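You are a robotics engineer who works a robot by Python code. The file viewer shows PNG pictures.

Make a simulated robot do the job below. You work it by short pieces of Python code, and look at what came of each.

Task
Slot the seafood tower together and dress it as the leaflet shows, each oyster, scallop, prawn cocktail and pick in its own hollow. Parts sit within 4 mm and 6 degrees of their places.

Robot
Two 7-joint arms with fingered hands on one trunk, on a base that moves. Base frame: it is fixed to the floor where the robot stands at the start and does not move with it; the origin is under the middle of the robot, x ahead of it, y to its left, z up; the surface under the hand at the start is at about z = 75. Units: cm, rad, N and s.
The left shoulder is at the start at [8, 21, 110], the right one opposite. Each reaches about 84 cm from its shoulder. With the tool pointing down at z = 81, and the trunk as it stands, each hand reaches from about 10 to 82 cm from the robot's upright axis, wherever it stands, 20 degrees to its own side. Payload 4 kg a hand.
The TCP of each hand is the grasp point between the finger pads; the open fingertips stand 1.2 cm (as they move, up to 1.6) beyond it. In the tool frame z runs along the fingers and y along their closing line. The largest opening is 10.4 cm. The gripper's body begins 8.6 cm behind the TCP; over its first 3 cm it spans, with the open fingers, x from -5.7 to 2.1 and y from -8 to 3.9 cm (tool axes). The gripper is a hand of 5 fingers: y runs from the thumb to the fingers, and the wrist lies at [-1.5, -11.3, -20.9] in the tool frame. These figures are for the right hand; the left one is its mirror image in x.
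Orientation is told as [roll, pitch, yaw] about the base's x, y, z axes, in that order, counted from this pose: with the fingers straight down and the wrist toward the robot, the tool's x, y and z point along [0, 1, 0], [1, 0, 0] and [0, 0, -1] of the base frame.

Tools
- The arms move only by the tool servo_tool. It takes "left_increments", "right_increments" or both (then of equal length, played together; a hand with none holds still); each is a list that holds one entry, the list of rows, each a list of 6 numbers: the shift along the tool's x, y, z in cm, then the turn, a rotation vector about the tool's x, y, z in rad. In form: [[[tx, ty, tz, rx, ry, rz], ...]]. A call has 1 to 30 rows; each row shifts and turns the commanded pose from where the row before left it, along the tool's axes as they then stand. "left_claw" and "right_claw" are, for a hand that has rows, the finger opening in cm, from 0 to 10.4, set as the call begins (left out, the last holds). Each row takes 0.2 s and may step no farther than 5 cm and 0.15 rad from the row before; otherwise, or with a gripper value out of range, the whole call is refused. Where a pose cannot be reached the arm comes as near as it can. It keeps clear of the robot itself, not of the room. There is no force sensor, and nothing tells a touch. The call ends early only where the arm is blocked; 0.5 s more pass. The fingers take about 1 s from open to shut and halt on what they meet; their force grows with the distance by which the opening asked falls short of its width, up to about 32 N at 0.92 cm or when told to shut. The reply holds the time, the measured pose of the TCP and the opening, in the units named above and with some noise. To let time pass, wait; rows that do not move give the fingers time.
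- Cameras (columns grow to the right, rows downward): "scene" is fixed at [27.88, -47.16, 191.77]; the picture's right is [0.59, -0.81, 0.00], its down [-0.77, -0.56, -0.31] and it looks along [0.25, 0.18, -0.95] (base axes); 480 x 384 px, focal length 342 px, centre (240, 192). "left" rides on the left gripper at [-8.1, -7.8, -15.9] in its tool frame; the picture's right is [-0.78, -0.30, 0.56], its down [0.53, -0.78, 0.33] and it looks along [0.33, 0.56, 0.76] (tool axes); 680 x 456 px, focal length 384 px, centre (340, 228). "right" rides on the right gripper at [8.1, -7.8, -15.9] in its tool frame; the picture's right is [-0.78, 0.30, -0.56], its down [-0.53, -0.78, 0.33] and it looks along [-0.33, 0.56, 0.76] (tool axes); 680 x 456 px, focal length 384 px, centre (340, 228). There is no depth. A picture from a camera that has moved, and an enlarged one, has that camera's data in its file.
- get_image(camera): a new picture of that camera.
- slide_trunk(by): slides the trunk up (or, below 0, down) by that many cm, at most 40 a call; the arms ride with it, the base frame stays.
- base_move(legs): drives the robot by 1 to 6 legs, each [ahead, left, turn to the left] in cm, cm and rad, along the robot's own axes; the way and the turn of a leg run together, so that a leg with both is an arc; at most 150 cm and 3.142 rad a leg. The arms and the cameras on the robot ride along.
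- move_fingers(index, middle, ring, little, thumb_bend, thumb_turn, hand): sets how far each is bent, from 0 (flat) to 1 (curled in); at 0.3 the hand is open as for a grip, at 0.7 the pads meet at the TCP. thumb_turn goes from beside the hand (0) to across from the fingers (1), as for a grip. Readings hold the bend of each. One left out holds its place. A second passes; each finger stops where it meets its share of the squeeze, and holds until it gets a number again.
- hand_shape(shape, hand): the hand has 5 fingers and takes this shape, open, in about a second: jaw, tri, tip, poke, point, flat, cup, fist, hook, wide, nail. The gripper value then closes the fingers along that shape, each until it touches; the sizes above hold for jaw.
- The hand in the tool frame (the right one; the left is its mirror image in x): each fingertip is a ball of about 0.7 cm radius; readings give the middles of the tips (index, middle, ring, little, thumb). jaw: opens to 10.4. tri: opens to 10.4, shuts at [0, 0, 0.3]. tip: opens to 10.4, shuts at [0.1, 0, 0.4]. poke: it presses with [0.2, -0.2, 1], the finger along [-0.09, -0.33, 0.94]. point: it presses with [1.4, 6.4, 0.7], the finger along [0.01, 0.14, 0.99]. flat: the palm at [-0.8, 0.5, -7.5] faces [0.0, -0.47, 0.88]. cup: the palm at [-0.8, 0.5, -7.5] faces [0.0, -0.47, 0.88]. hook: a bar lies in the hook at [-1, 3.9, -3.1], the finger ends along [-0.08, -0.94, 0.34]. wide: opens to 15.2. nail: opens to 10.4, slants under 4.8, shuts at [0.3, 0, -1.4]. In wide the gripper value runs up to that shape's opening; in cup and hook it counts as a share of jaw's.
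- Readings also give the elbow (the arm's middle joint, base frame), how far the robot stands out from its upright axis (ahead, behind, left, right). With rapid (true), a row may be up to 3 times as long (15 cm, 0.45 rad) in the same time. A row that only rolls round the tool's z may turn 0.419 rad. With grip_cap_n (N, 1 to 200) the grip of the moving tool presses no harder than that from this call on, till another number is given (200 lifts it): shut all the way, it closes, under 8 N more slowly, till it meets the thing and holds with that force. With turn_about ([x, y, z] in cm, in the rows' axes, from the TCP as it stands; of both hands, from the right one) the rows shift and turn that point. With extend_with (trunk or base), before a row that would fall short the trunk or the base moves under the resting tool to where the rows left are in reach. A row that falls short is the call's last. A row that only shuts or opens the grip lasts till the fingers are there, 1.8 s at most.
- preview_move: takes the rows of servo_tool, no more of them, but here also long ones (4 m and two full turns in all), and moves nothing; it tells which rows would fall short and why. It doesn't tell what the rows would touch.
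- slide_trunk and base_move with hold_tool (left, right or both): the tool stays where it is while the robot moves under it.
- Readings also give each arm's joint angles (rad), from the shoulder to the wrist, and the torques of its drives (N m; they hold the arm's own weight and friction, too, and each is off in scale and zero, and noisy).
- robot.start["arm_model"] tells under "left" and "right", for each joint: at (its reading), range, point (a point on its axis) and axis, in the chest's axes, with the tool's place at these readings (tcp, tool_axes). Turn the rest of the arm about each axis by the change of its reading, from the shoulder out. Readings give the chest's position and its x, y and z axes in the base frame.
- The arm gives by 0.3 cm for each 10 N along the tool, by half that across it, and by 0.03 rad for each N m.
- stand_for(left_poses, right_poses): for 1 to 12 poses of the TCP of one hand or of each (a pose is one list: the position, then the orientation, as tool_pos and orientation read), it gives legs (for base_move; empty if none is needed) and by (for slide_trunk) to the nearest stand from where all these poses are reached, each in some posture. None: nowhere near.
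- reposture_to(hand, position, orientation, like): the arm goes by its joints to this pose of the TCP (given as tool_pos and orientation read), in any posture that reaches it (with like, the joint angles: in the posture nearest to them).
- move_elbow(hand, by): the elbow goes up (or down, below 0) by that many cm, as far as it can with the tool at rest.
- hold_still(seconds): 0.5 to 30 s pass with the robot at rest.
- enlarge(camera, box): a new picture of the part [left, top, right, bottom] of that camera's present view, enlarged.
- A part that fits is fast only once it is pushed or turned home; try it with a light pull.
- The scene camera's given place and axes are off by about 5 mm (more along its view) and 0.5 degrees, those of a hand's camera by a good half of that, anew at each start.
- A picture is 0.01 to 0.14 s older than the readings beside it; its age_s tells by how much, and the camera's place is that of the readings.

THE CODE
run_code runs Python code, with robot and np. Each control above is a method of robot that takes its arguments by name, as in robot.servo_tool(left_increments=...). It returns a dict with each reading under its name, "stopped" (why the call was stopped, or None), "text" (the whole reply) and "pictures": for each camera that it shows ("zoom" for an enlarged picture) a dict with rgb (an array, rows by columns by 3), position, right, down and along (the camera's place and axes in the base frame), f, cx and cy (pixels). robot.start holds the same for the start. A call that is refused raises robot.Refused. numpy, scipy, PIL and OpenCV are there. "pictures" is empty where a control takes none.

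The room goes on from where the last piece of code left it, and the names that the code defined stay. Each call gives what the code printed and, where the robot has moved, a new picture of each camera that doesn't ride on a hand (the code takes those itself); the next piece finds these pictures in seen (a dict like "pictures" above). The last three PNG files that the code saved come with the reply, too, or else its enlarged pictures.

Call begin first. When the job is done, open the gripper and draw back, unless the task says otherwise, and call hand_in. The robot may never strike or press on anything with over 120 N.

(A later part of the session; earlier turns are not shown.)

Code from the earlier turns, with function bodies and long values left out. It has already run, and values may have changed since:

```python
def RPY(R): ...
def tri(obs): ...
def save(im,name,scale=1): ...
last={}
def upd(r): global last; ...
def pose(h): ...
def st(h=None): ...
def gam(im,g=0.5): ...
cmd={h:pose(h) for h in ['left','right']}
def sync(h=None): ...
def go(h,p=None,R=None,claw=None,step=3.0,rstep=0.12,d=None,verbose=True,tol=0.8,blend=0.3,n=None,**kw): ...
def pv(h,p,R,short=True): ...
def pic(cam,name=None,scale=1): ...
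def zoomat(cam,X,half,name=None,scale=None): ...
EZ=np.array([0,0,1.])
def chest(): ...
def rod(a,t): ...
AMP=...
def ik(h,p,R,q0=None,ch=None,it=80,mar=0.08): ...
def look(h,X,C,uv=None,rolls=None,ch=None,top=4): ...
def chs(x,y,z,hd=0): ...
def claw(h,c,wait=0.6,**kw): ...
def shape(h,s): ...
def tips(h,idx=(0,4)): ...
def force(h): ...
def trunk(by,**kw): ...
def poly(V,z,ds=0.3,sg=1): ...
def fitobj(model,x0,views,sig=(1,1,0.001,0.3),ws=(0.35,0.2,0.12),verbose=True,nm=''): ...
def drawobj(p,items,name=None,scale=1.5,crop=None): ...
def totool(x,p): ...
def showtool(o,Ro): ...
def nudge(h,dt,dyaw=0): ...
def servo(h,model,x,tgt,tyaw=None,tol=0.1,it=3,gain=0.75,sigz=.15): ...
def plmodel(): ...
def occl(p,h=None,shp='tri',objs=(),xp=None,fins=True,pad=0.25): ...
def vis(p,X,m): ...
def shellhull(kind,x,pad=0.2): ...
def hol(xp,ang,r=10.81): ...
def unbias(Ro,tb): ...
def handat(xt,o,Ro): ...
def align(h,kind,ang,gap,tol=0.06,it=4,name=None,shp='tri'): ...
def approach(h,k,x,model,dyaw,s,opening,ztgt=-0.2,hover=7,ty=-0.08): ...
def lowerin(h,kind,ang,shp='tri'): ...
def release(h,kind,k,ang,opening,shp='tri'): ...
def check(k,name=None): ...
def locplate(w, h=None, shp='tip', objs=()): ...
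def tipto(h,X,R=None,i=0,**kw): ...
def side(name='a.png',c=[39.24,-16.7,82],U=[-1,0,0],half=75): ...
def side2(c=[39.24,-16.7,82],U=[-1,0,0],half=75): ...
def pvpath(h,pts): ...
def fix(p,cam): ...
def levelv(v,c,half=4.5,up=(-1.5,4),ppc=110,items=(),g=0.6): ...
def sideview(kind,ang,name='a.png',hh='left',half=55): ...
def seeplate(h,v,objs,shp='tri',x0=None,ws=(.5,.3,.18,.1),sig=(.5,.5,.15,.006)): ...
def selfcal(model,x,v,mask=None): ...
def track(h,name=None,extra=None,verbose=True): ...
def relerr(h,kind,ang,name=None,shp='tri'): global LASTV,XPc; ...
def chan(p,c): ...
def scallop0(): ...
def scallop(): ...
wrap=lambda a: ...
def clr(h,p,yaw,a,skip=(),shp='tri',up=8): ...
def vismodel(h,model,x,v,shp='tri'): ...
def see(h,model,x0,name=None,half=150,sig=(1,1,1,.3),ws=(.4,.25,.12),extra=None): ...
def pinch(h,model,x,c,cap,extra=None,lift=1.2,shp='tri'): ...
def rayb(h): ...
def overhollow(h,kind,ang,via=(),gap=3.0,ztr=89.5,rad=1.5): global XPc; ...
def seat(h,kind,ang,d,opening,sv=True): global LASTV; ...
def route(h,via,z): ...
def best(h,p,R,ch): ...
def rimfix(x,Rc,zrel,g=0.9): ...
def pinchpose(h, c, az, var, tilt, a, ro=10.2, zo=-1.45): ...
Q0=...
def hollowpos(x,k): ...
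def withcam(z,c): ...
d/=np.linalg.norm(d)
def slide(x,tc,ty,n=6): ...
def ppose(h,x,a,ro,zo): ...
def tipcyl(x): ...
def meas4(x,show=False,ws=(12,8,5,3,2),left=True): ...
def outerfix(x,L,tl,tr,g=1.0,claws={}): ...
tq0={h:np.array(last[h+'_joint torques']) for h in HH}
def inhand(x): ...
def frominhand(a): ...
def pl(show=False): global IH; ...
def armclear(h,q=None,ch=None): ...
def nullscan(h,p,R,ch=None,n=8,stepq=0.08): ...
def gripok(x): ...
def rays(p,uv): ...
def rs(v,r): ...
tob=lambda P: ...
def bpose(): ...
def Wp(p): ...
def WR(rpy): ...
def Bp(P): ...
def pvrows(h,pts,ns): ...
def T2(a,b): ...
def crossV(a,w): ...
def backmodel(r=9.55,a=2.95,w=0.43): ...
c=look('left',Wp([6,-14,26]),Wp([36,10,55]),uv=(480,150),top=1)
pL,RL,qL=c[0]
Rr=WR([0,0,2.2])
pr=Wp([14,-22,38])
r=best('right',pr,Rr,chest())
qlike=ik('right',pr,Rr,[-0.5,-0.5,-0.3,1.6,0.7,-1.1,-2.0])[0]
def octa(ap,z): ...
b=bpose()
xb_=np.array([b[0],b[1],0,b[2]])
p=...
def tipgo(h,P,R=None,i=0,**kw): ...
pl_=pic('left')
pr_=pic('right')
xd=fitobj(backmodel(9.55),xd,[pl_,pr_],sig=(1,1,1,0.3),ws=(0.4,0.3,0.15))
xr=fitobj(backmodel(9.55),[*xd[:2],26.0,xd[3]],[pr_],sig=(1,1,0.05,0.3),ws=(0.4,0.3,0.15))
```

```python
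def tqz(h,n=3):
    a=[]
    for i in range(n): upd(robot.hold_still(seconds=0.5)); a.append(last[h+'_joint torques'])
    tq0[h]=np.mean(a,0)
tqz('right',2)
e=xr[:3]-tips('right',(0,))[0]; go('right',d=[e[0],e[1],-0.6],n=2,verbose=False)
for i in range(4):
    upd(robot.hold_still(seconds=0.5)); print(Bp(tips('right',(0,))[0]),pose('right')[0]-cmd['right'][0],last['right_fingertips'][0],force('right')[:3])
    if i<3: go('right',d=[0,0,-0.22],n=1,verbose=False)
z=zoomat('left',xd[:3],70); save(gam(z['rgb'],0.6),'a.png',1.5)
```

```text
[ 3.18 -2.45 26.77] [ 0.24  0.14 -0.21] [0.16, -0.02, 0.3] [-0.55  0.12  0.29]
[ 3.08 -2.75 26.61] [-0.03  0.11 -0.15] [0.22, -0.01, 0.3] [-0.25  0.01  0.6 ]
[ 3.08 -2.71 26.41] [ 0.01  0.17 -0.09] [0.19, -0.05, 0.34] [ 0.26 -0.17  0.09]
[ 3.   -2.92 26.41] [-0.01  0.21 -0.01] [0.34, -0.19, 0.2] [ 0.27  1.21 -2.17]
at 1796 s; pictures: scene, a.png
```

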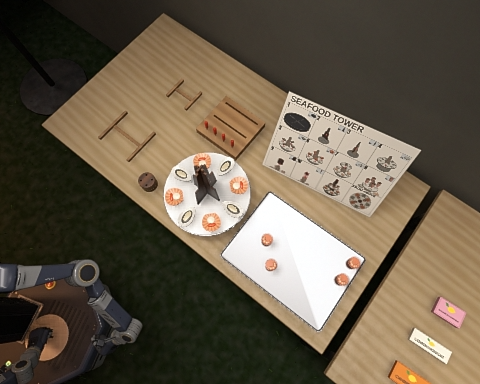

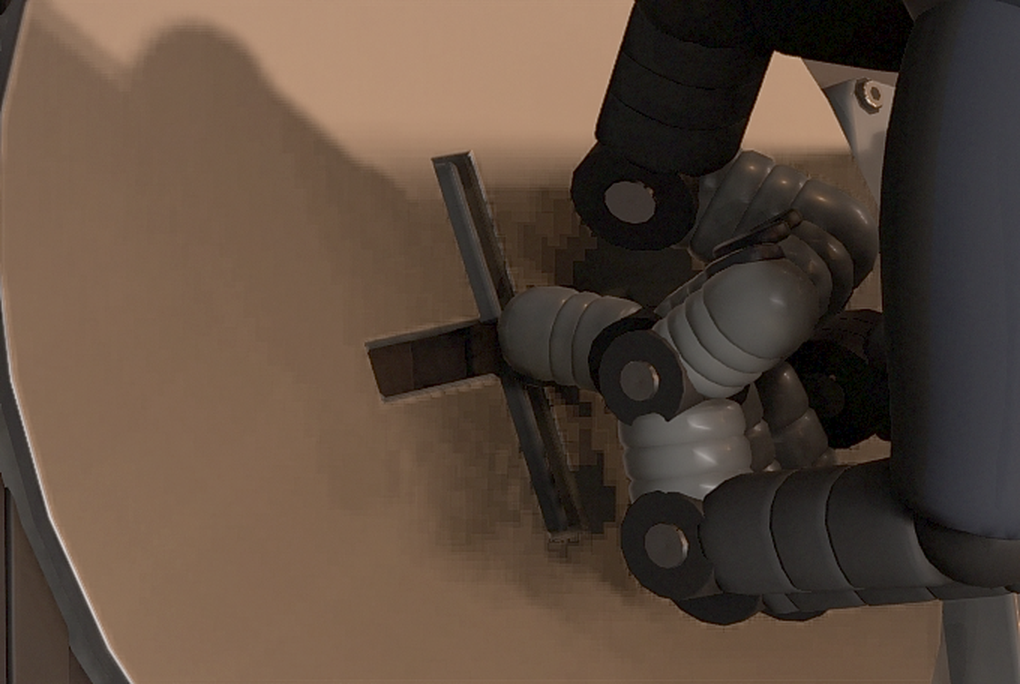

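```python
def dB(v): return rod(EZ,bpose()[2])@np.array(v,float)
def seeback(x0,cams=('left','right'),show=True):
    V=[pic(c) for c in cams]
    x=fitobj(backmodel(9.55),x0,V,sig=(2,2,0.3,0.3),ws=(1.2,0.7,0.4,0.2),verbose=False)
    print('plate',Bp(x[:3]),round(np.degrees(x[3]-bpose()[2]),1),'tip',Bp(tips('right',(0,))[0]),last['right_fingertips'][0],'F',force('right')[:3])
    if show:
        for p,n in zip(V,('a.png','b.png')): q=dict(p); q['rgb']=gam(p['rgb'],0.6); drawobj(q,[(backmodel(),x)],n,1.5)
    return x
go('right',d=[0,0,-0.22],n=1,verbose=False)
d=dB([2.5,-1.8,0]); go('right',d=d,n=8,verbose=False,blend=0); upd(robot.hold_still(seconds=0.5))
xd=seeback(xd+np.r_[d*0.7,0])
```

```text
time_s: 1798.5
left_tool_pos: [-18.77, -4.99, 37.62]
left_orientation: [-0.986, 0.421, -2.647]
left_opening: 0.01
left_shape: tri
left_bend: [0.71, 0.71, 1.0, 1.0, 0.71, 1.0]
left_fingertips: [[-0.86, 0.31, 0.35], [0.94, 0.12, 0.27], [2.46, -0.5, -6.55], [3.68, -0.51, -7.09], [-0.07, -0.39, 0.24]]
left_joint angles: [0.435, 0.686, -1.684, 0.7, 1.806, -1.325, -0.679]
left_joint torques: [-2.32, 10.32, 1.03, 2.6, 0.73, -0.44, -0.3]
left_elbow: [3.27, 3.91, 70.22]
right_tool_pos: [-35.22, 14.18, 26.7]
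right_orientation: [0.005, -0.011, 0.901]
right_opening: 0.01
right_shape: poke
right_bend: [0.65, 0.93, 0.95, 0.96, 1.0, 1.0]
right_fingertips: [[0.03, 0.75, 0.47], [-0.89, -0.3, -4.68], [-2.51, -0.67, -5.56], [-3.81, -0.83, -6.21], [0.6, -0.3, -4.09]]
right_joint angles: [-0.829, -0.401, -0.093, 1.23, 0.853, -0.833, -1.881]
right_joint torques: [2.15, -1.27, 2.61, 4.47, -1.19, 1.41, -0.28]
right_elbow: [-63.23, 12.18, 66.22]
right hand out of reach, approached as far as the arm can: row 8 (row 8: the arm would meet the robot's body; short by 0.4 cm and 0.0 rad)
right joints allow a turn about the tool's z of: [1.571, -2.618]
trunk travel left (down, up): [-30.6, 53.4]
robot x, y, heading: [-32.9, 19.86, -1.302]
stands out: [49.3, 27.0, 37.7, 38.8]
chest position: [-32.82, 19.64, 93.13]
chest axes: [[0.2688, -0.9632, -0.0013], [0.9632, 0.2688, -0.0001], [0.0005, -0.0012, 1.0]]
Traceback (most recent call last):
  File "code253", line 10, in <module>
    d=dB([2.5,-1.8,0]); go('right',d=d,n=8,verbose=False,blend=0); upd(robot.hold_still(seconds=0.5))
                        ~~^^^^^^^^^^^^^^^^^^^^^^^^^^^^^^^^^^^^^^^
  File "code14", line 26, in go
    sync(h); print(r['text']); raise Short('%s stopped=%s err=%s'%(h,r['stopped'],e))
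                               ^^^^^^^^^^^^^^^^^^^^^^^^^^^^^^^^^^^^^^^^^^^^^^^^^^^^^^
Short: right stopped=None err=[0.37 1.15 0.3 ]
at 1798 s; pictures: scene
```

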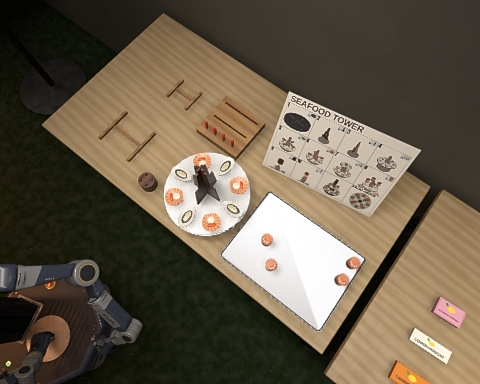

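```python
xd=seeback(xd+np.r_[d*0.3,0])
p0_=Bp(pose('right')[0]); print(p0_)
for X in ([5,-4],[5,-10],[6,-16],[6,-20]):
    t=pvrows('right',[(Wp([*X,27.5]),Rr),(Wp([*X,25.5]),Rr)],[8,20]); print(X,t.split('\n')[0][:220])
```

```text
plate [ 4.15 -2.91 25.9 ] 19.4 tip [ 4.39 -3.16 26.24] [0.03, 0.75, 0.47] F [-1.6  -7.46 -5.92]
[ 4.86 -3.75 26.7 ]
[5, -4] every row is in reach
[5, -10] every row is in reach
[6, -16] every row is in reach
[6, -20] every row is in reach
at 1798 s; pictures: scene, a.png, b.png
```

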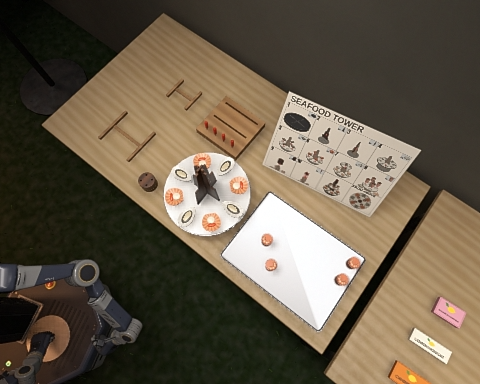

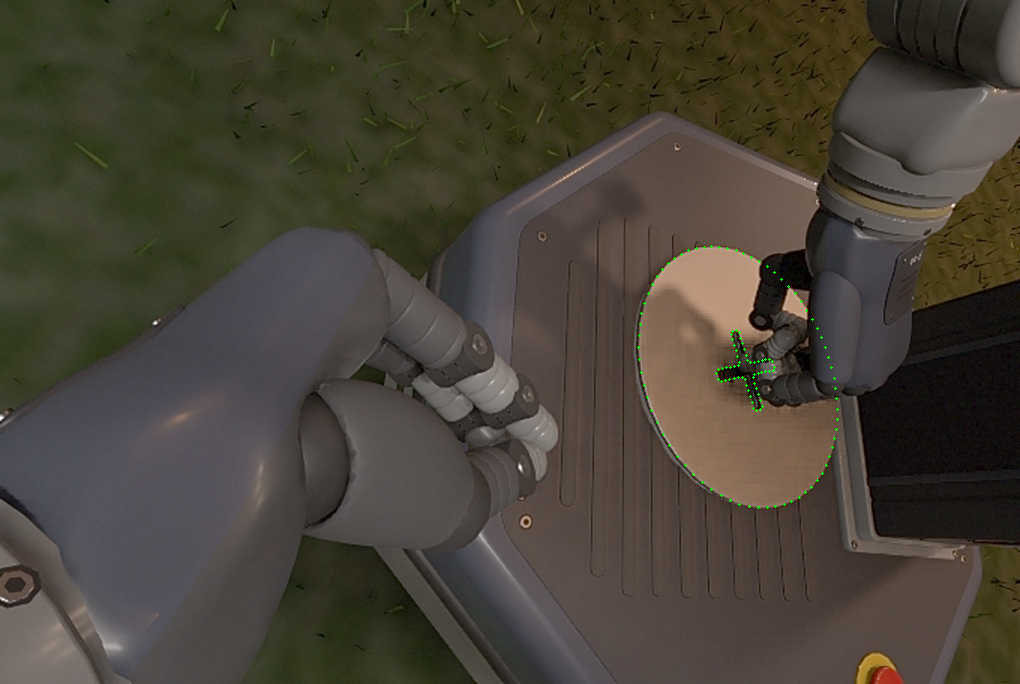

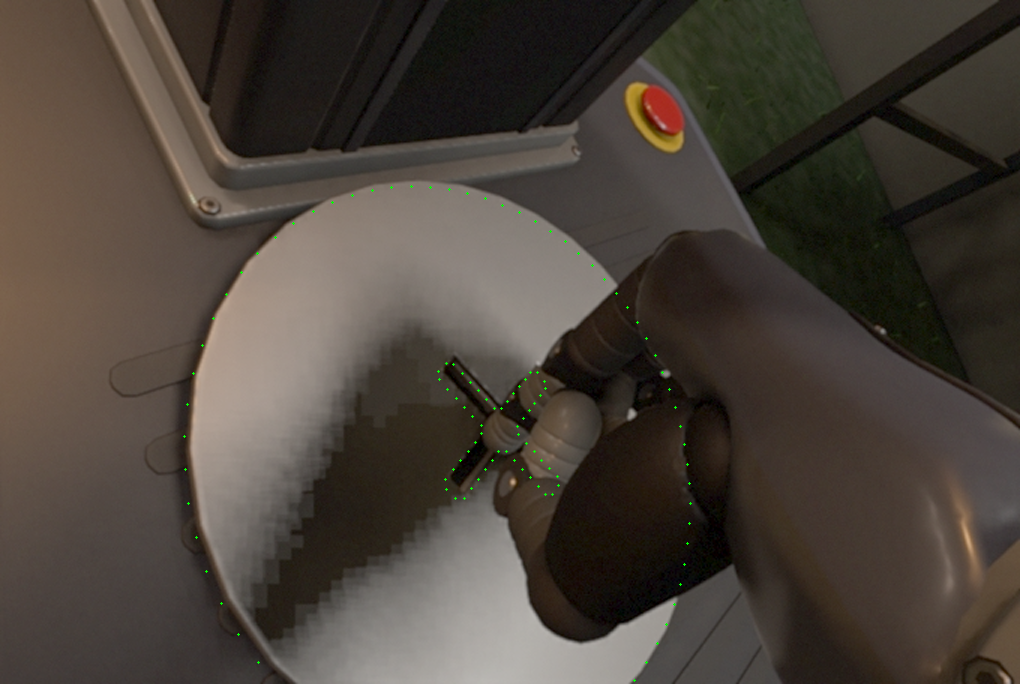

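```python
def raw(h,d,n=4,**kw):
    R=pose(h)[1]; v=R.T@np.array(d,float)/n
    r=upd(robot.servo_tool(**{h+'_increments':[[[*map(float,v),0,0,0]]*n]},**kw))
    for l in r['text'].split('\n'):
        if 'short' in l or 'reach' in l or 'block' in l: print('  !',l)
    if r['stopped']: print('STOP',r['stopped'])
    sync(h); return r
for dv in ([1.0,-1.5,0],[0.6,-2,0]):
    d=dB(dv); raw('right',d,6); upd(robot.hold_still(seconds=0.5))
    tp=tips('right',(0,))[0]; xd=seeback(np.r_[tp[:2],xd[2:]]); print(Bp(pose('right')[0]))
```

```text
plate [ 5.78 -5.01 25.87] 17.3 tip [ 6.05 -5.62 26.34] [0.24, -0.23, 0.21] F [-1.19 -2.4  -0.39]
[ 6.11 -5.29 26.55]
plate [ 6.43 -6.65 25.87] 16.8 tip [ 6.73 -7.14 26.23] [0.15, -0.06, 0.24] F [-3.15 -3.4  -1.81]
[ 6.82 -7.   26.47]
at 1803 s; pictures: scene, a.png, b.png
```

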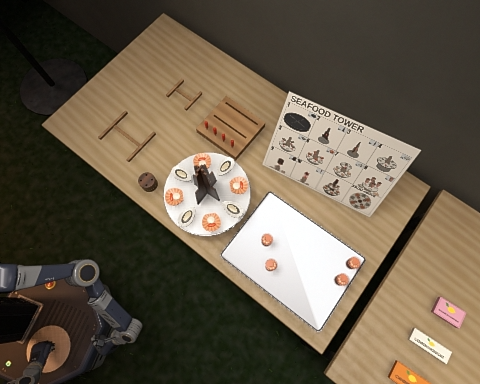

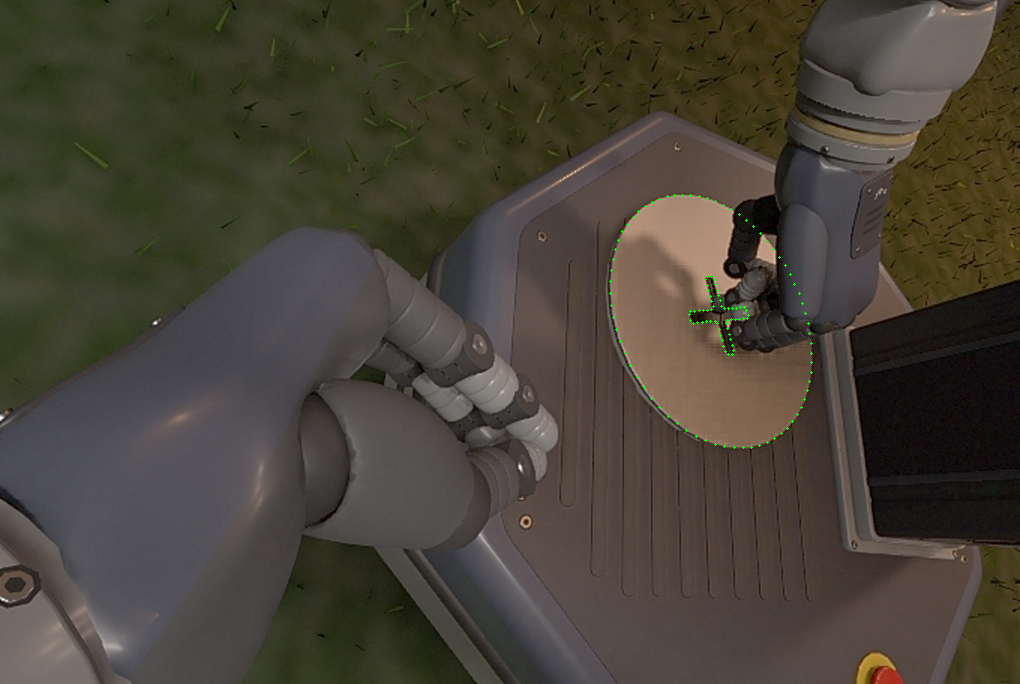

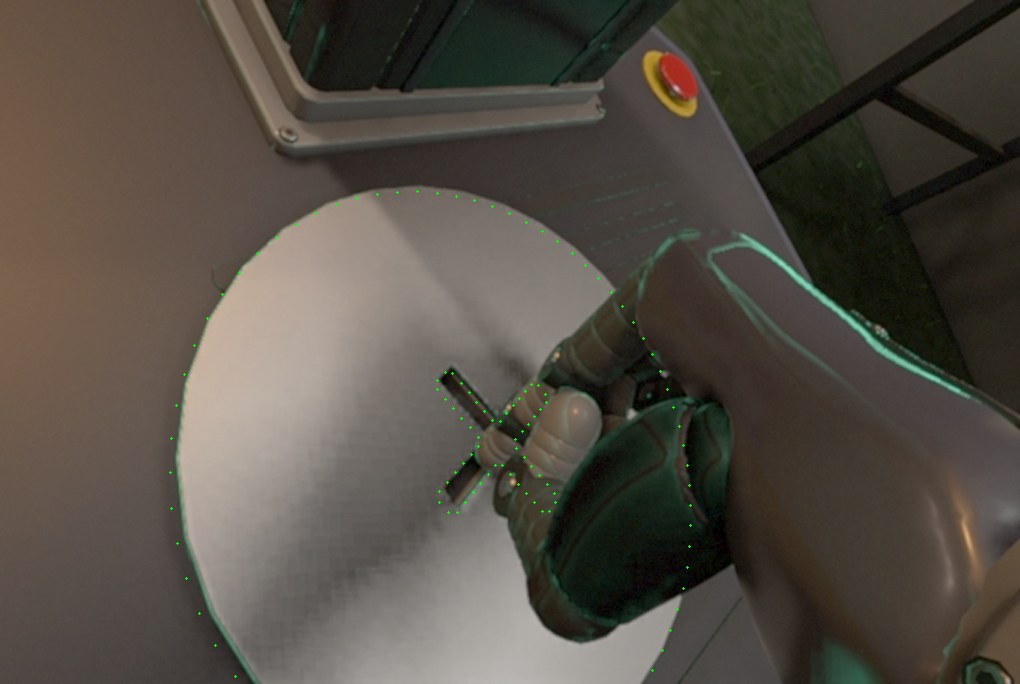

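```python
def sideR(az,down,var):
    # tool points horizontally along azimuth az, tipped down by `down`; var 'F': fingers below (thumb on top), 'T': thumb below
    zt=np.array([np.cos(az)*np.cos(down),np.sin(az)*np.cos(down),-np.sin(down)]); up=np.array([np.cos(az)*np.sin(down),np.sin(az)*np.sin(down),np.cos(down)])
    y=-up if var=='F' else up; return np.c_[np.cross(y,zt),y,zt]
rng=np.random.default_rng(0)
def best2(h,p,R,ch,n=10):
    rg=AMP[h][5]; seeds=[last[h+'_joint angles']]+list(Q0[h])+[rg[:,0]+(0.2+0.6*rng.random(7))*(rg[:,1]-rg[:,0]) for i in range(n)]
    r=[ik(h,p,R,q0,ch,it=50) for q0 in seeds]; r=[t for t in r if t[1]<0.005]
    return min(r,key=lambda t:t[2]) if r else None
for var in 'FT':
  for down in (0,0.35):
    for zc in (65,75,85):
        r=best2('right',np.array([6,-27,25.5]),sideR(np.pi/2,down,var),chs(0,0,zc))
        print(var,down,zc,None if r is None else (r[0],round(r[2],2),r[3][3],r[3][5]))
```

```text
F 0 65 (array([ 0.68,  0.98,  2.16,  1.59, -1.66, -1.65, -0.88]), np.float64(0.84), array([ 28.9 , -35.68,  49.43]), array([  4.49, -47.92,  36.85]))
F 0 75 (array([-0.57, -0.84,  0.89,  1.22,  1.47, -1.6 ,  0.53]), np.float64(0.81), array([-12.41, -32.01,  55.95]), array([  4.49, -47.93,  36.84]))
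F 0 85 (array([-0.82, -0.6 ,  1.06,  0.66,  1.41, -1.49,  0.27]), np.float64(0.74), array([ -5.33, -32.62,  60.79]), array([  4.49, -47.93,  36.84]))
F 0.35 65 (array([ 0.49,  1.  ,  2.17,  1.92, -1.32, -1.57, -1.06]), np.float64(0.85), array([ 31.61, -31.63,  50.  ]), array([  4.49, -42.76,  43.34]))
F 0.35 75 (array([-0.15, -0.8 ,  0.86,  1.61,  1.02, -1.57,  0.63]), np.float64(0.79), array([-14.48, -22.64,  55.1 ]), array([  4.49, -42.77,  43.33]))
F 0.35 85 (array([-0.24, -0.62,  0.87,  1.2 ,  0.94, -1.37,  0.47]), np.float64(0.68), array([-10.3 , -23.76,  61.33]), array([  4.49, -42.77,  43.33]))
T 0 65 None
T 0 75 None
T 0 85 None
T 0.35 65 None
T 0.35 75 None
T 0.35 85 None
at 1803 s; pictures: none, as the robot has not moved
```

```python
for i in range(6):
    P=Bp(xd[:3]); e=np.array([5.5,-20.8])-P[:2]; n_=np.linalg.norm(e)
    if n_<0.4: break
    e=e*min(1,3.0/n_); dz=np.clip(26.5-pose('right')[0][2],-0.1,0.1)
    raw('right',dB([*e,dz]),8); upd(robot.hold_still(seconds=0.5))
    tp=tips('right',(0,))[0]; xd=seeback(np.r_[(tp-dB([0.1,-0.4,0]))[:2],xd[2:]])
    if np.linalg.norm(xd[:2]-tp[:2])>1.2: print('tip left the cross'); break
```

```text
plate [ 6.32 -9.61 25.94] 14.8 tip [  6.64 -10.33  26.37] [0.18, -0.12, 0.32] F [-5.76 -1.51 -1.09]
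plate [  6.05 -12.27  25.91] 13.2 tip [  6.29 -13.08  26.27] [0.2, 0.19, 0.45] F [-8.89 -1.55 -4.92]
plate [  5.9  -15.08  26.  ] 12.4 tip [  6.17 -15.94  26.36] [0.18, 0.34, 0.42] F [-10.1   -1.41  -1.02]
  ! right hand out of reach, approached as far as the arm can: row 3 (row 3: the arm would meet the robot's body; short by 0.4 cm and 0.0 rad)
plate [  5.84 -15.74  25.96] 12.0 tip [  6.08 -16.55  26.27] [0.18, 0.34, 0.42] F [-12.36  -0.68  -2.96]
  ! right hand out of reach, approached as far as the arm can: row 4 (row 4: the arm would meet the robot's body; short by 0.5 cm and 0.0 rad)
plate [  5.72 -16.62  25.9 ] 12.4 tip [  5.93 -17.4   26.32] [0.18, 0.34, 0.42] F [-12.86  -0.56  -2.98]
  ! right hand out of reach, approached as far as the arm can: row 3 (row 3: the arm would meet the robot's body; short by 0.4 cm and 0.0 rad)
plate [  5.69 -17.43  25.92] 12.3 tip [  5.89 -18.18  26.39] [0.18, 0.34, 0.42] F [-12.21  -1.01  -2.71]
at 1815 s; pictures: scene, a.png, b.png
```

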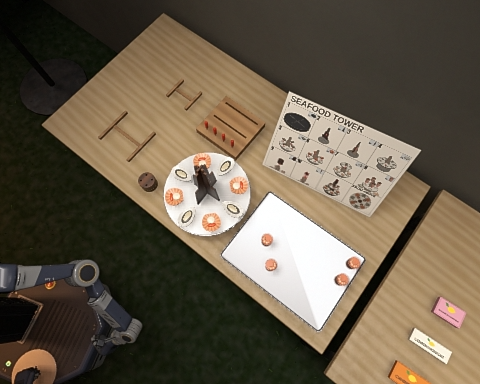

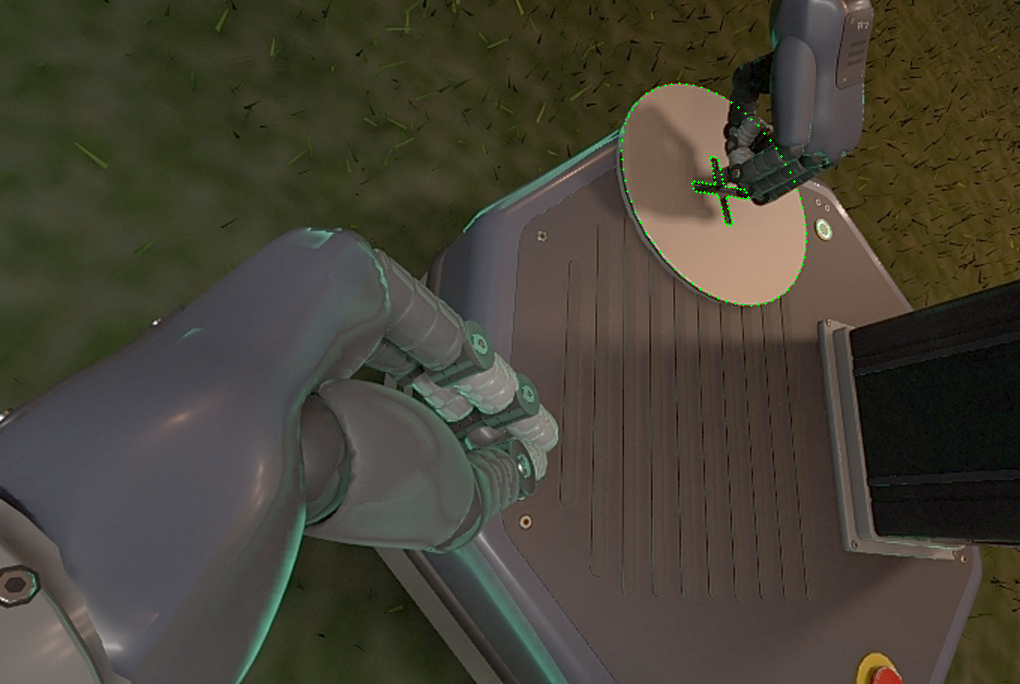

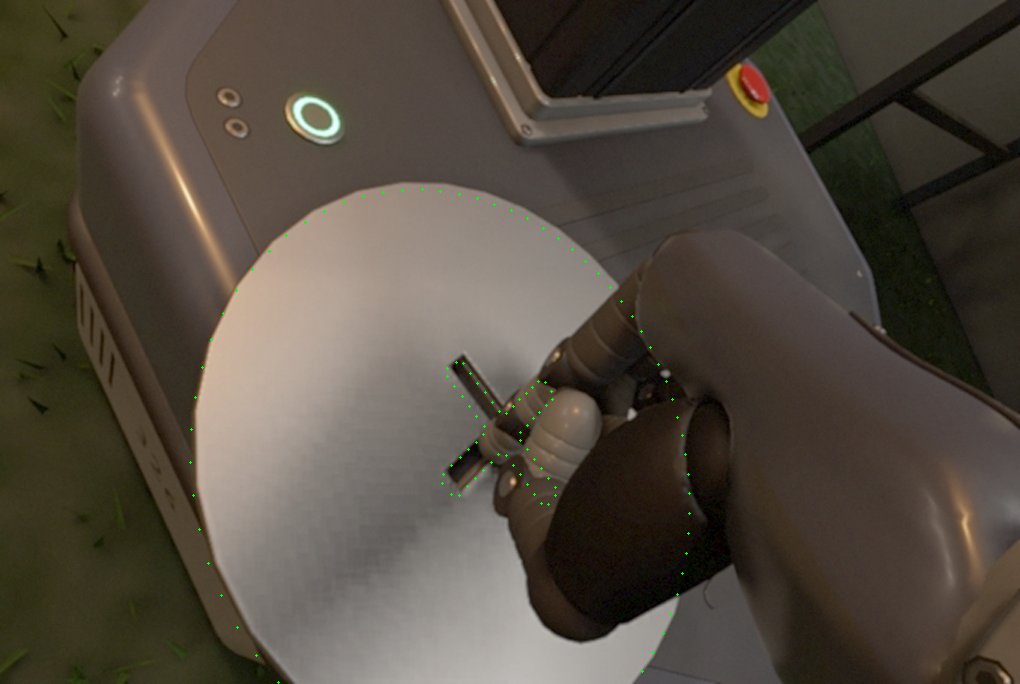

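```python
print(Bp(pose('right')[0]),last['right_joint angles'])
for i in range(7):
    P=Bp(xd[:3]); e=np.array([5.0,-20.9])-P[:2]; n_=np.linalg.norm(e)
    if n_<0.3: break
    e=e*min(1,1.3/n_); dz=0.08 if i==0 else 0
    raw('right',dB([*e,dz]),4); upd(robot.hold_still(seconds=0.5))
    tp=tips('right',(0,))[0]; xd=seeback(np.r_[(tp-dB([0.2,-0.7,0]))[:2],xd[2:]])
    if np.linalg.norm(xd[:2]-tp[:2])>1.5: print('tip left the cross'); break
x6=fitobj(backmodel(9.55),np.r_[xd,0,0],[pic('left'),pic('right')],sig=(1,1,1,0.3,0.2,0.2),ws=(0.7,0.4,0.2))
```

```text
[  6.24 -18.36  26.81] [-0.871, -0.616, 0.309, 1.25, 1.059, -1.007, -2.342]
plate [  5.47 -18.73  25.96] 12.1 tip [  5.73 -19.61  26.41] [0.18, 0.34, 0.42] F [-11.37  -0.54   1.34]
plate [  5.22 -19.88  25.94] 11.5 tip [  5.5  -20.68  26.38] [0.11, 0.46, 0.38] F [-12.24  -1.13   0.36]
plate [  5.12 -21.01  25.94] 10.1 tip [  5.31 -21.93  26.3 ] [0.23, 0.26, 0.51] F [-12.83   1.42   0.86]
 [-51.8    9.34  25.93] [-64.6   0.1   0.2] n 182 med 0.043
at 1820 s; pictures: scene, a.png, b.png
```

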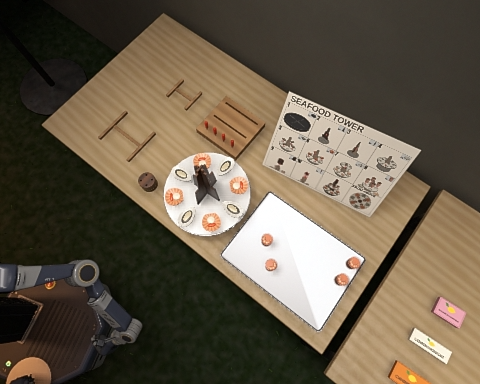

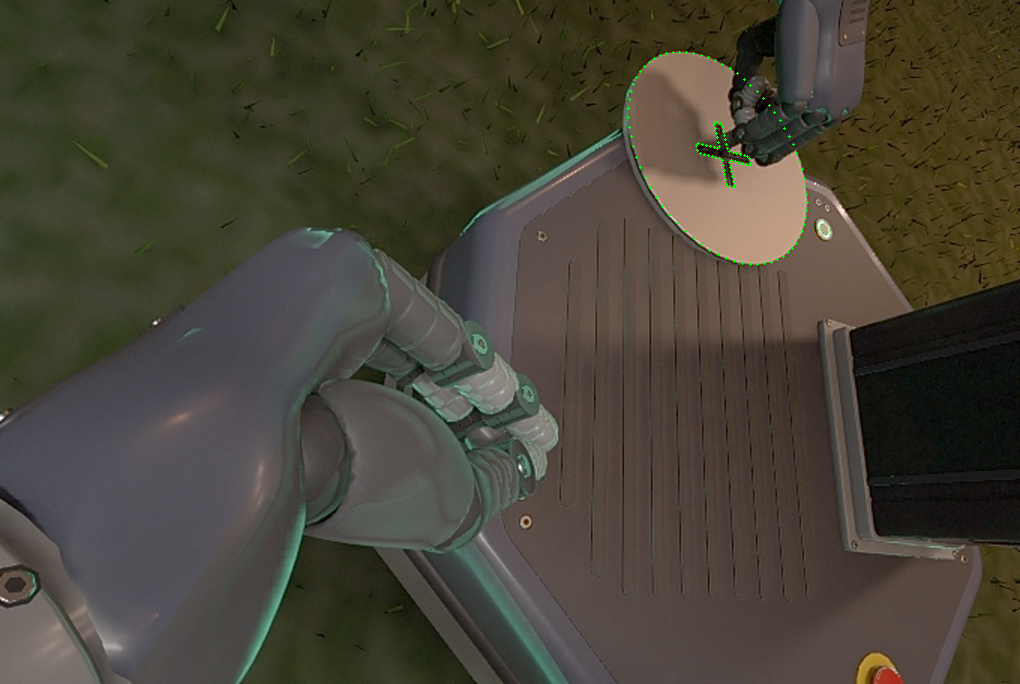

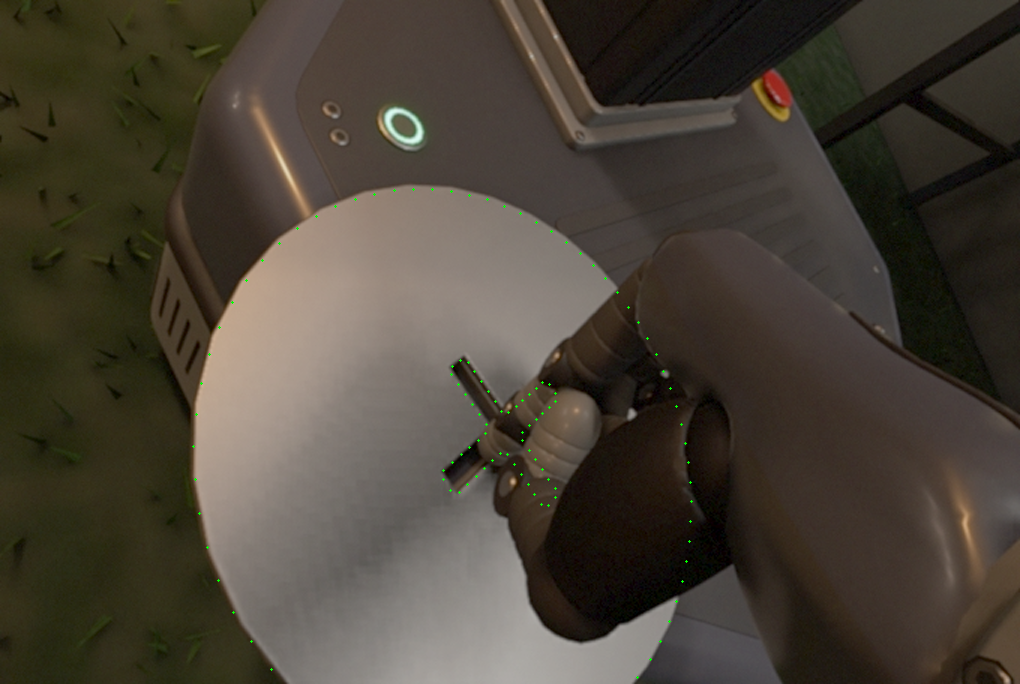

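```python
raw('right',[0,0,1.5],4); go('right',d=[0,0,7]); xd=seeback(xd,show=False)
go('right',Wp([10,-36,40]),WR([0,0,1.2]))
shape('right','tri'); claw('right',10)
FM={}
for v in (0.5,0.6,0.7,0.8,0.9,1.0):
    upd(robot.move_fingers(thumb_bend=v,hand='right')); FM['t',v]=last['right_fingertips'][4]; print('thumb',v,last['right_bend'][4:],FM['t',v])
upd(robot.move_fingers(thumb_bend=0.3,hand='right'))
for v in (0.5,0.6,0.7,0.8,0.9):
    upd(robot.move_fingers(index=v,middle=v,hand='right')); FM['f',v]=last['right_fingertips'][:2]; print('fingers',v,last['right_bend'][:2],FM['f',v])
shape('right','tri'); claw('right',4.5)
xd=seeback(xd,cams=('left',))
```

```text
right at [-52.67   8.77  35.31] err [0.11 0.08 0.09] rerr [0. 0. 0.] open 0.01
plate [  5.03 -21.16  25.88] 10.7 tip [  5.25 -22.05  35.  ] [0.18, 0.08, 0.31] F [-11.88   2.35   7.68]
right at [-64.94   0.59  39.81] err [ 0.01 -0.07 -0.19] rerr [-0.03 -0.29  0.06] open 0.01
right open 9.43 [0.32, 0.32, 0.95, 0.96, 0.35, 0.97] [[0.92, 5.72, 0.32], [-0.92, 5.73, 0.33], [-2.51, -0.67, -5.56], [-3.68, -0.75, -6.21], [0.02, -5.76, 0.29]]
thumb 0.5 [0.5, 0.98] [0.24, -3.49, 0.25]
thumb 0.6 [0.48, 0.98] [0.52, -2.24, 0.31]
thumb 0.7 [0.71, 0.98] [0.72, -0.73, 0.19]
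thumb 0.8 [0.82, 0.99] [0.93, 0.87, -0.44]
thumb 0.9 [0.89, 0.99] [1.08, 2.5, -1.77]
thumb 1.0 [0.96, 1.0] [1.29, 3.53, -3.05]
fingers 0.5 [0.4, 0.5] [[0.64, 4.33, 0.48], [-1.09, 3.35, 0.39]]
fingers 0.6 [0.6, 0.6] [[0.59, 2.04, 0.38], [-1.13, 1.98, 0.39]]
fingers 0.7 [0.7, 0.7] [[0.55, 0.7, 0.47], [-1.11, 0.71, 0.39]]
fingers 0.8 [0.75, 0.76] [[0.63, -0.36, -0.28], [-1.03, -0.61, -0.72]]
fingers 0.9 [0.8, 0.84] [[0.52, -1.18, -1.33], [-0.93, -1.59, -2.43]]
right open 4.52 [0.53, 0.53, 0.95, 0.96, 0.53, 1.0] [[0.77, 2.82, 0.38], [-0.88, 2.82, 0.43], [-2.49, -0.72, -5.48], [-3.75, -0.86, -6.23], [-0.03, -2.98, 0.32]]
plate [  5.12 -21.07  25.92] 10.9 tip [ 10.37 -33.06  39.43] [0.77, 2.82, 0.38] F [-15.27   2.46  10.15]
at 1843 s; pictures: scene, a.png
```

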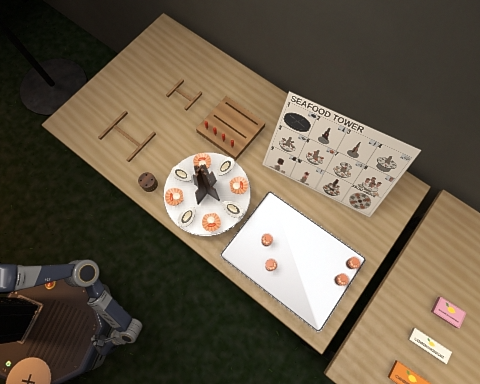

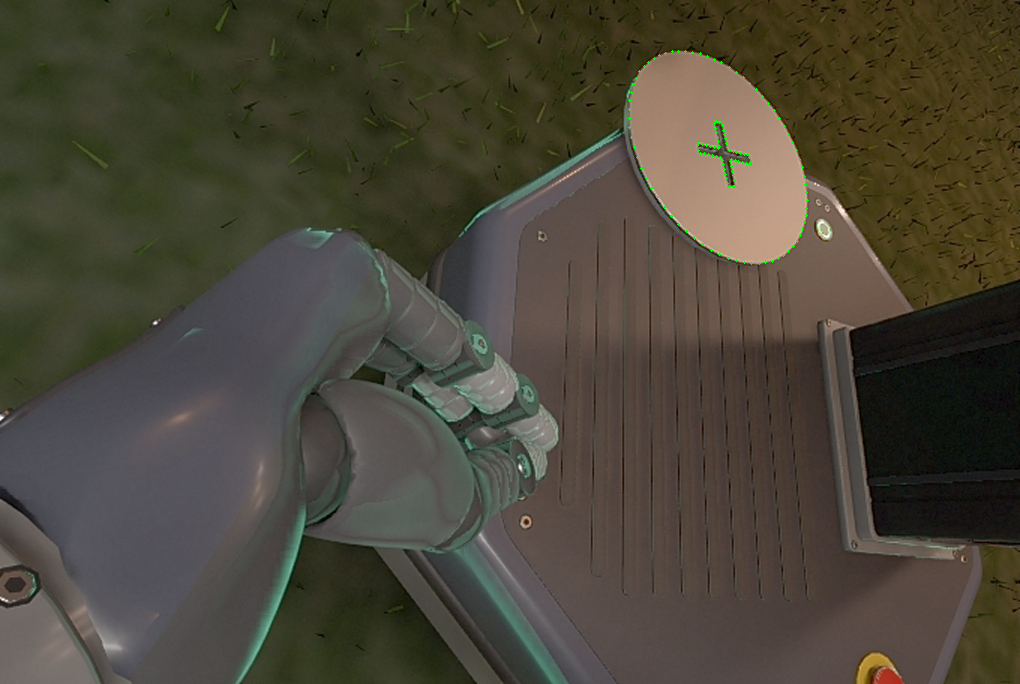

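```python
azg=xd[3]+np.pi/2   # tool points along the cross arm, toward the plate centre
print(np.degrees(azg-bpose()[2]))
ug=np.array([np.cos(azg),np.sin(azg),0]); Rg=sideR(azg,0.15,'F')
pre=xd[:3]-ug*17+[0,0,-0.45]; pre[2]=27
r=best2('right',pre,Rg,chest()); print(None if r is None else (r[0],r[2],Bp(r[3][3])))
for zc in (80,84,88):
  b=bpose(); ch=(np.array([*chest()[0][:2],zc]),chest()[1])
  for P in (pre,xd[:3]-ug*6.2-[0,0,0.45]):
    r=ik('right',P,Rg,[-0.5,-0.6,0.9,1.0,1.2,-1.5,0.4],ch); print(zc,r[0],round(r[1],3),round(r[2],2),Bp(r[3][3]))
c=look('left',Wp([5,-26,25.5]),Wp([36,-14,36]),uv=(480,130),top=3,ch=(np.array([*chest()[0][:2],82]),chest()[1]))
print([Bp(k[0]) for k in c[:3]])
```

```text
100.91806198977906
None
80 [-1.01 -0.81  1.2   0.87  1.4  -1.59  0.34] 0.0 0.79 [ -5.15 -38.93  59.91]
80 [-0.61 -0.75  0.88  1.19  1.24 -1.5   0.48] 0.0 0.76 [-10.11 -32.08  58.91]
84 [-1.14 -0.74  1.25  0.64  1.41 -1.52  0.24] 0.0 0.76 [ -2.02 -39.15  62.32]
84 [-0.71 -0.67  0.91  0.99  1.25 -1.42  0.4 ] 0.0 0.71 [ -7.72 -32.66  61.33]
88 [-1.39 -0.66  1.4   0.29  1.44 -1.44  0.07] 0.0 0.8 [  3.04 -39.16  64.61]
88 [-0.84 -0.58  1.    0.75  1.25 -1.35  0.29] 0.0 0.67 [ -4.52 -32.75  63.44]
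0.9 tcp [-39.73   0.45  34.85] rpy [2.79 1.21 1.83] q [-0.43  0.67 -1.27  0.35  2.   -1.65  0.87] elb [-11.43  -0.6   58.12] wr [-25.82 -18.52  38.73]
0.9 tcp [-40.83   0.28  36.48] rpy [2.38 1.11 1.51] q [-0.33  0.67 -1.35  0.49  2.03 -1.63  1.16] elb [-9.69 -0.69 58.18] wr [-26.38 -18.28  40.4 ]
0.91 tcp [-41.35   0.14  37.1 ] rpy [2.25 1.06 1.42] q [-0.31  0.67 -1.36  0.54  2.04 -1.63  1.28] elb [-9.29 -0.74 58.24] wr [-26.69 -18.24  41.07]
[array([ 16.89, -11.74,  34.85]), array([ 16.77, -12.84,  36.48]), array([ 16.77, -13.38,  37.1 ])]
at 1843 s; pictures: none, as the robot has not moved
```

```python
go('left',d=[0,0,4])
trunk(-11,hold_tool='both'); sync(); print(last['chest position'])
c=look('left',Wp([5,-24,25.5]),Wp([33,-2,52]),uv=(480,130),top=1); print(Bp(c[0][0]))
if pv('left',c[0][0],c[0][1]): go('left',c[0][0],c[0][1])
hd=bpose()[2]
P1=Wp([14,-42,40]); path=[(P1,WR([0,0,0.3])),(P1,WR([0,0,-0.6])),(P1,sideR(azg,1.2,'F')),(pre+[0,0,8],sideR(azg,0.6,'F')),(pre,Rg)]
print(pvpath('right',path)); st()
```

```text
left at [-18.55  -4.93  41.81] err [0.1  0.06 0.06] rerr [-0.02 -0.02  0.16] open 0.01
[-32.95, 19.53, 82.39]
0.68 tcp [-33.47  -9.8   34.41] rpy [-0.69  0.05 -2.98] q [ 0.03  0.72 -1.33  0.89  1.66 -1.29 -0.83] elb [-2.81 -0.18 59.51] wr [-20.82 -22.39  50.22]
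[28.45 -8.42 34.41]
left at [-33.67 -10.2   34.51] err [-0.2 -0.4  0.1] rerr [-0.23 -0.07 -0.17] open 0.01
right hand would fall short: row 10 (row 10: the arm would meet the robot's body; short by 0.1 cm and 0.087 rad; another posture of the arm reaches the last pose; with extend_with the robot looks for a place from which the rows are in reach)
right fingertips at the last pose, as now bent (base frame): [[-66.8, 1.1, 24.1], [-67.6, 2.6, 24.1], [-73.0, 1.7, 28.5], [-74.1, 2.5, 28.9], [-66.4, 2.1, 30.0]]
False
left pos [-33.67, -10.2, 34.51] rpy [-0.682, 0.054, -2.987] open 0.01 q [0.049, 0.789, -1.48, 0.902, 1.801, -1.23, -0.829] elb [-1.95, -1.79, 60.82]
right pos [-65.09, 0.56, 39.91] rpy [-0.002, -0.004, -0.097] open 4.52 q [-0.501, -1.166, 1.009, 1.819, 1.642, -1.388, -1.979] elb [-69.06, 27.49, 71.13]
at 1848 s; pictures: scene
```

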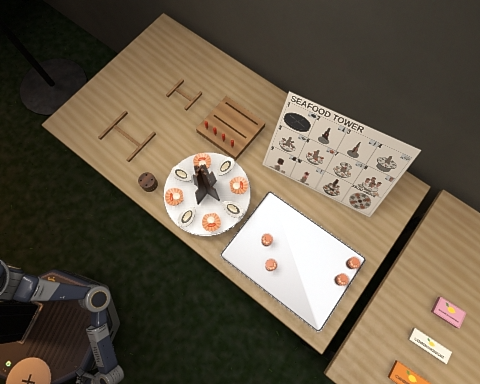

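```python
for P1 in ([18,-48,34],[20,-52,30],[14,-52,32]):
    P1=Wp(P1); path=[(P1,WR([0,0,0.6])),(P1,WR([0,0,-0.4])),(P1,sideR(azg,1.1,'F')),(pre+[0,0,3]-ug*3,sideR(azg,0.55,'F')),(pre,Rg)]
    ok=pvpath('right',path)
    if ok: break
if ok:
    for p_,R_ in path: go('right',p_,R_)
    st('right'); xd=seeback(xd)
```

```text
every row is in reach
right fingertips at the last pose, as now bent (base frame): [[-66.8, 1.1, 24.1], [-67.6, 2.6, 24.1], [-73.0, 1.7, 28.5], [-74.1, 2.5, 28.9], [-66.4, 2.1, 30.0]]
right at [-74.49 -10.52  33.8 ] err [-0.09 -0.28 -0.2 ] rerr [ 0.18  0.3  -0.34] open 4.5
right at [-74.51 -10.11  34.2 ] err [-0.11  0.13  0.2 ] rerr [ 0.    0.   -0.17] open 4.5
right at [-74.38 -10.16  34.17] err [0.02 0.08 0.17] rerr [-0.18 -0.1  -0.09] open 4.5
right at [-69.41   0.67  29.98] err [ 0.37  0.21 -0.02] rerr [ 0.06  0.15 -0.02] open 4.5
right at [-67.14   2.16  26.98] err [-0.04  0.37 -0.02] rerr [0.07 0.02 0.18] open 4.5
right pos [-67.14, 2.16, 26.98] rpy [-0.008, 1.421, -2.687] open 4.5 q [0.974, 0.468, 1.121, 0.778, -0.775, -1.772, -0.361] elb [-57.88, -4.63, 54.88]
plate [  5.14 -21.18  25.76] 10.6 tip [  8.73 -37.61  24.13] [0.77, 2.82, 0.38] F [-47.32 -12.11 -19.55]
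at 1857 s; pictures: scene, a.png, b.png
```

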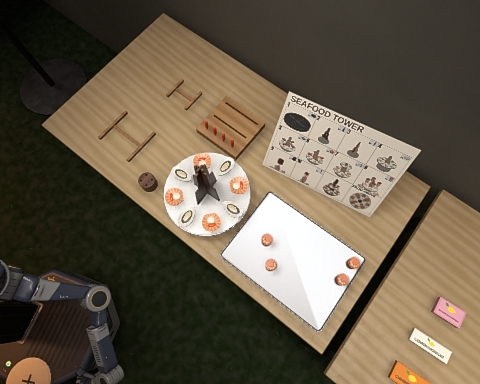

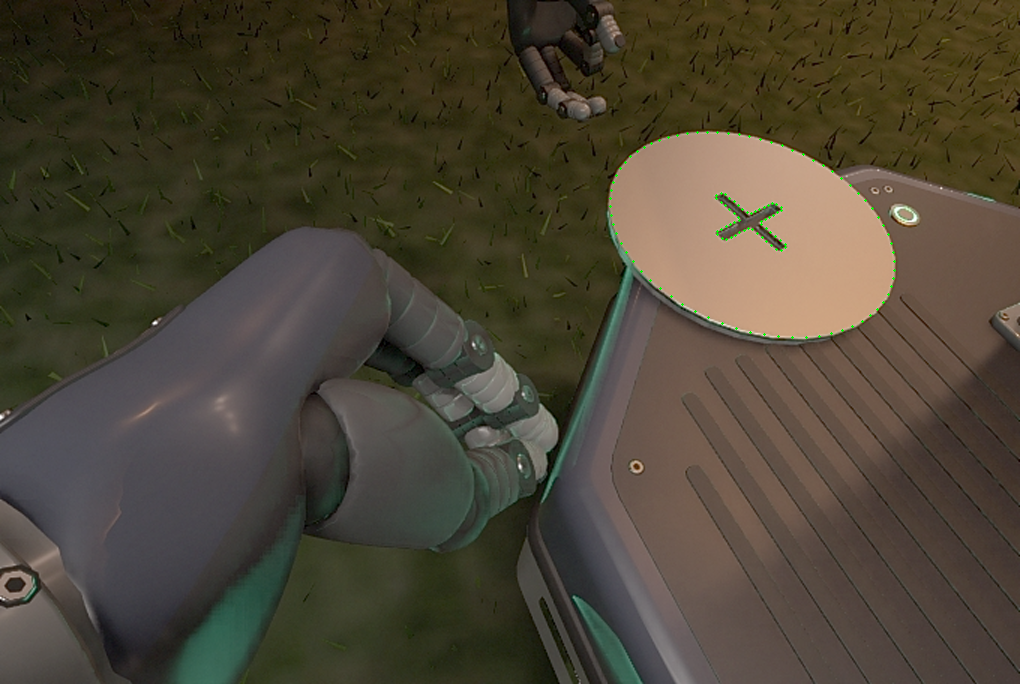

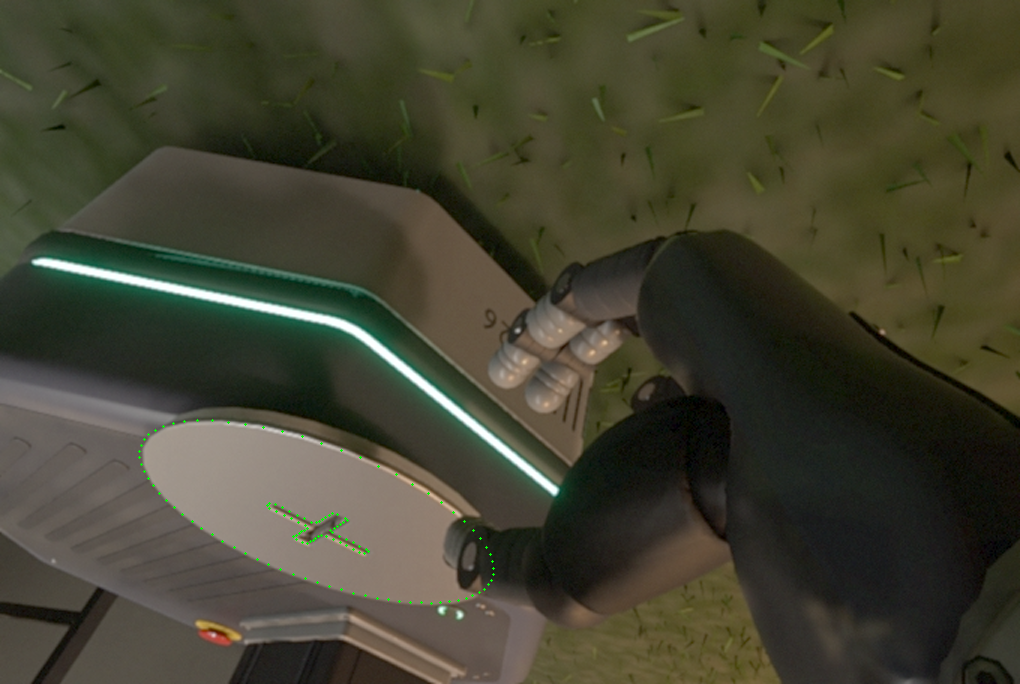

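```python
xr=fitobj(backmodel(9.55),xd,[pic('right')],sig=(1,1,1,0.3),ws=(0.5,0.3,0.15)); print(Bp(xr[:3]))
xl=fitobj(backmodel(9.55),xd,[pic('left')],sig=(1,1,1,0.3),ws=(0.5,0.3,0.15)); print(Bp(xl[:3]))
Rg=sideR(azg,0.05,'F')
G=xr[:3]-[0,0,0.45]
print(pvrows('right',[(G-ug*12,Rg),(G-ug*5,Rg)],[8,14]))
go('right',G-ug*12,Rg,claw=3.6)
xr=fitobj(backmodel(9.55),xr,[pic('right')],sig=(1,1,1,0.3),ws=(0.5,0.3,0.15)); print(Bp(xr[:3]),totool('right',xr) if False else pose('right')[1].T@(xr[:3]-pose('right')[0]))
xd=seeback(xd); st('right')
```

```text
[-52.36   9.21  25.88] [-63.8] n 111 med 0.048
[  5.1  -21.59  25.88]
 [-51.78   9.11  25.92] [-63.8] n 127 med 0.018
[  5.35 -21.06  25.92]
right hand would fall short: row 20, 21, 22 (row 20: the arm would meet the robot's body; short by 0.3 cm and 0.0 rad; no clear posture reaches the last pose from here; it does with the base 7.1 cm ahead and 7.1 to the left; it does with the tool turned by [-0.227, 0.471, 0.0] rad about the base axes; with extend_with the robot looks for a place from which the rows are in reach)
right fingertips at the last pose, as now bent (base frame): [[-56.4, 6.3, 22.5], [-57.1, 7.8, 22.5], [-63.0, 6.8, 26.4], [-64.1, 7.5, 26.7], [-56.5, 7.1, 28.5]]
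right at [-63.22   3.96  25.5 ] err [-0.11  0.07  0.07] rerr [ 0.09  0.09 -0.1 ] open 3.39
 [-52.19   9.14  25.92] [-63.8] n 108 med 0.041
[  5.21 -21.44  25.92] [ 0.22 -1.04 12.15]
plate [  5.24 -21.13  25.85] 10.6 tip [  8.04 -33.    23.07] [0.84, 2.41, 0.43] F [-47.86 -10.76 -28.91]
right pos [-63.22, 3.96, 25.5] rpy [-0.04, 1.52, -2.724] open 3.39 q [0.984, 0.408, 1.127, 0.703, -0.775, -1.761, -0.332] elb [-56.88, -2.97, 54.45]
at 1857 s; pictures: scene, a.png, b.png
```

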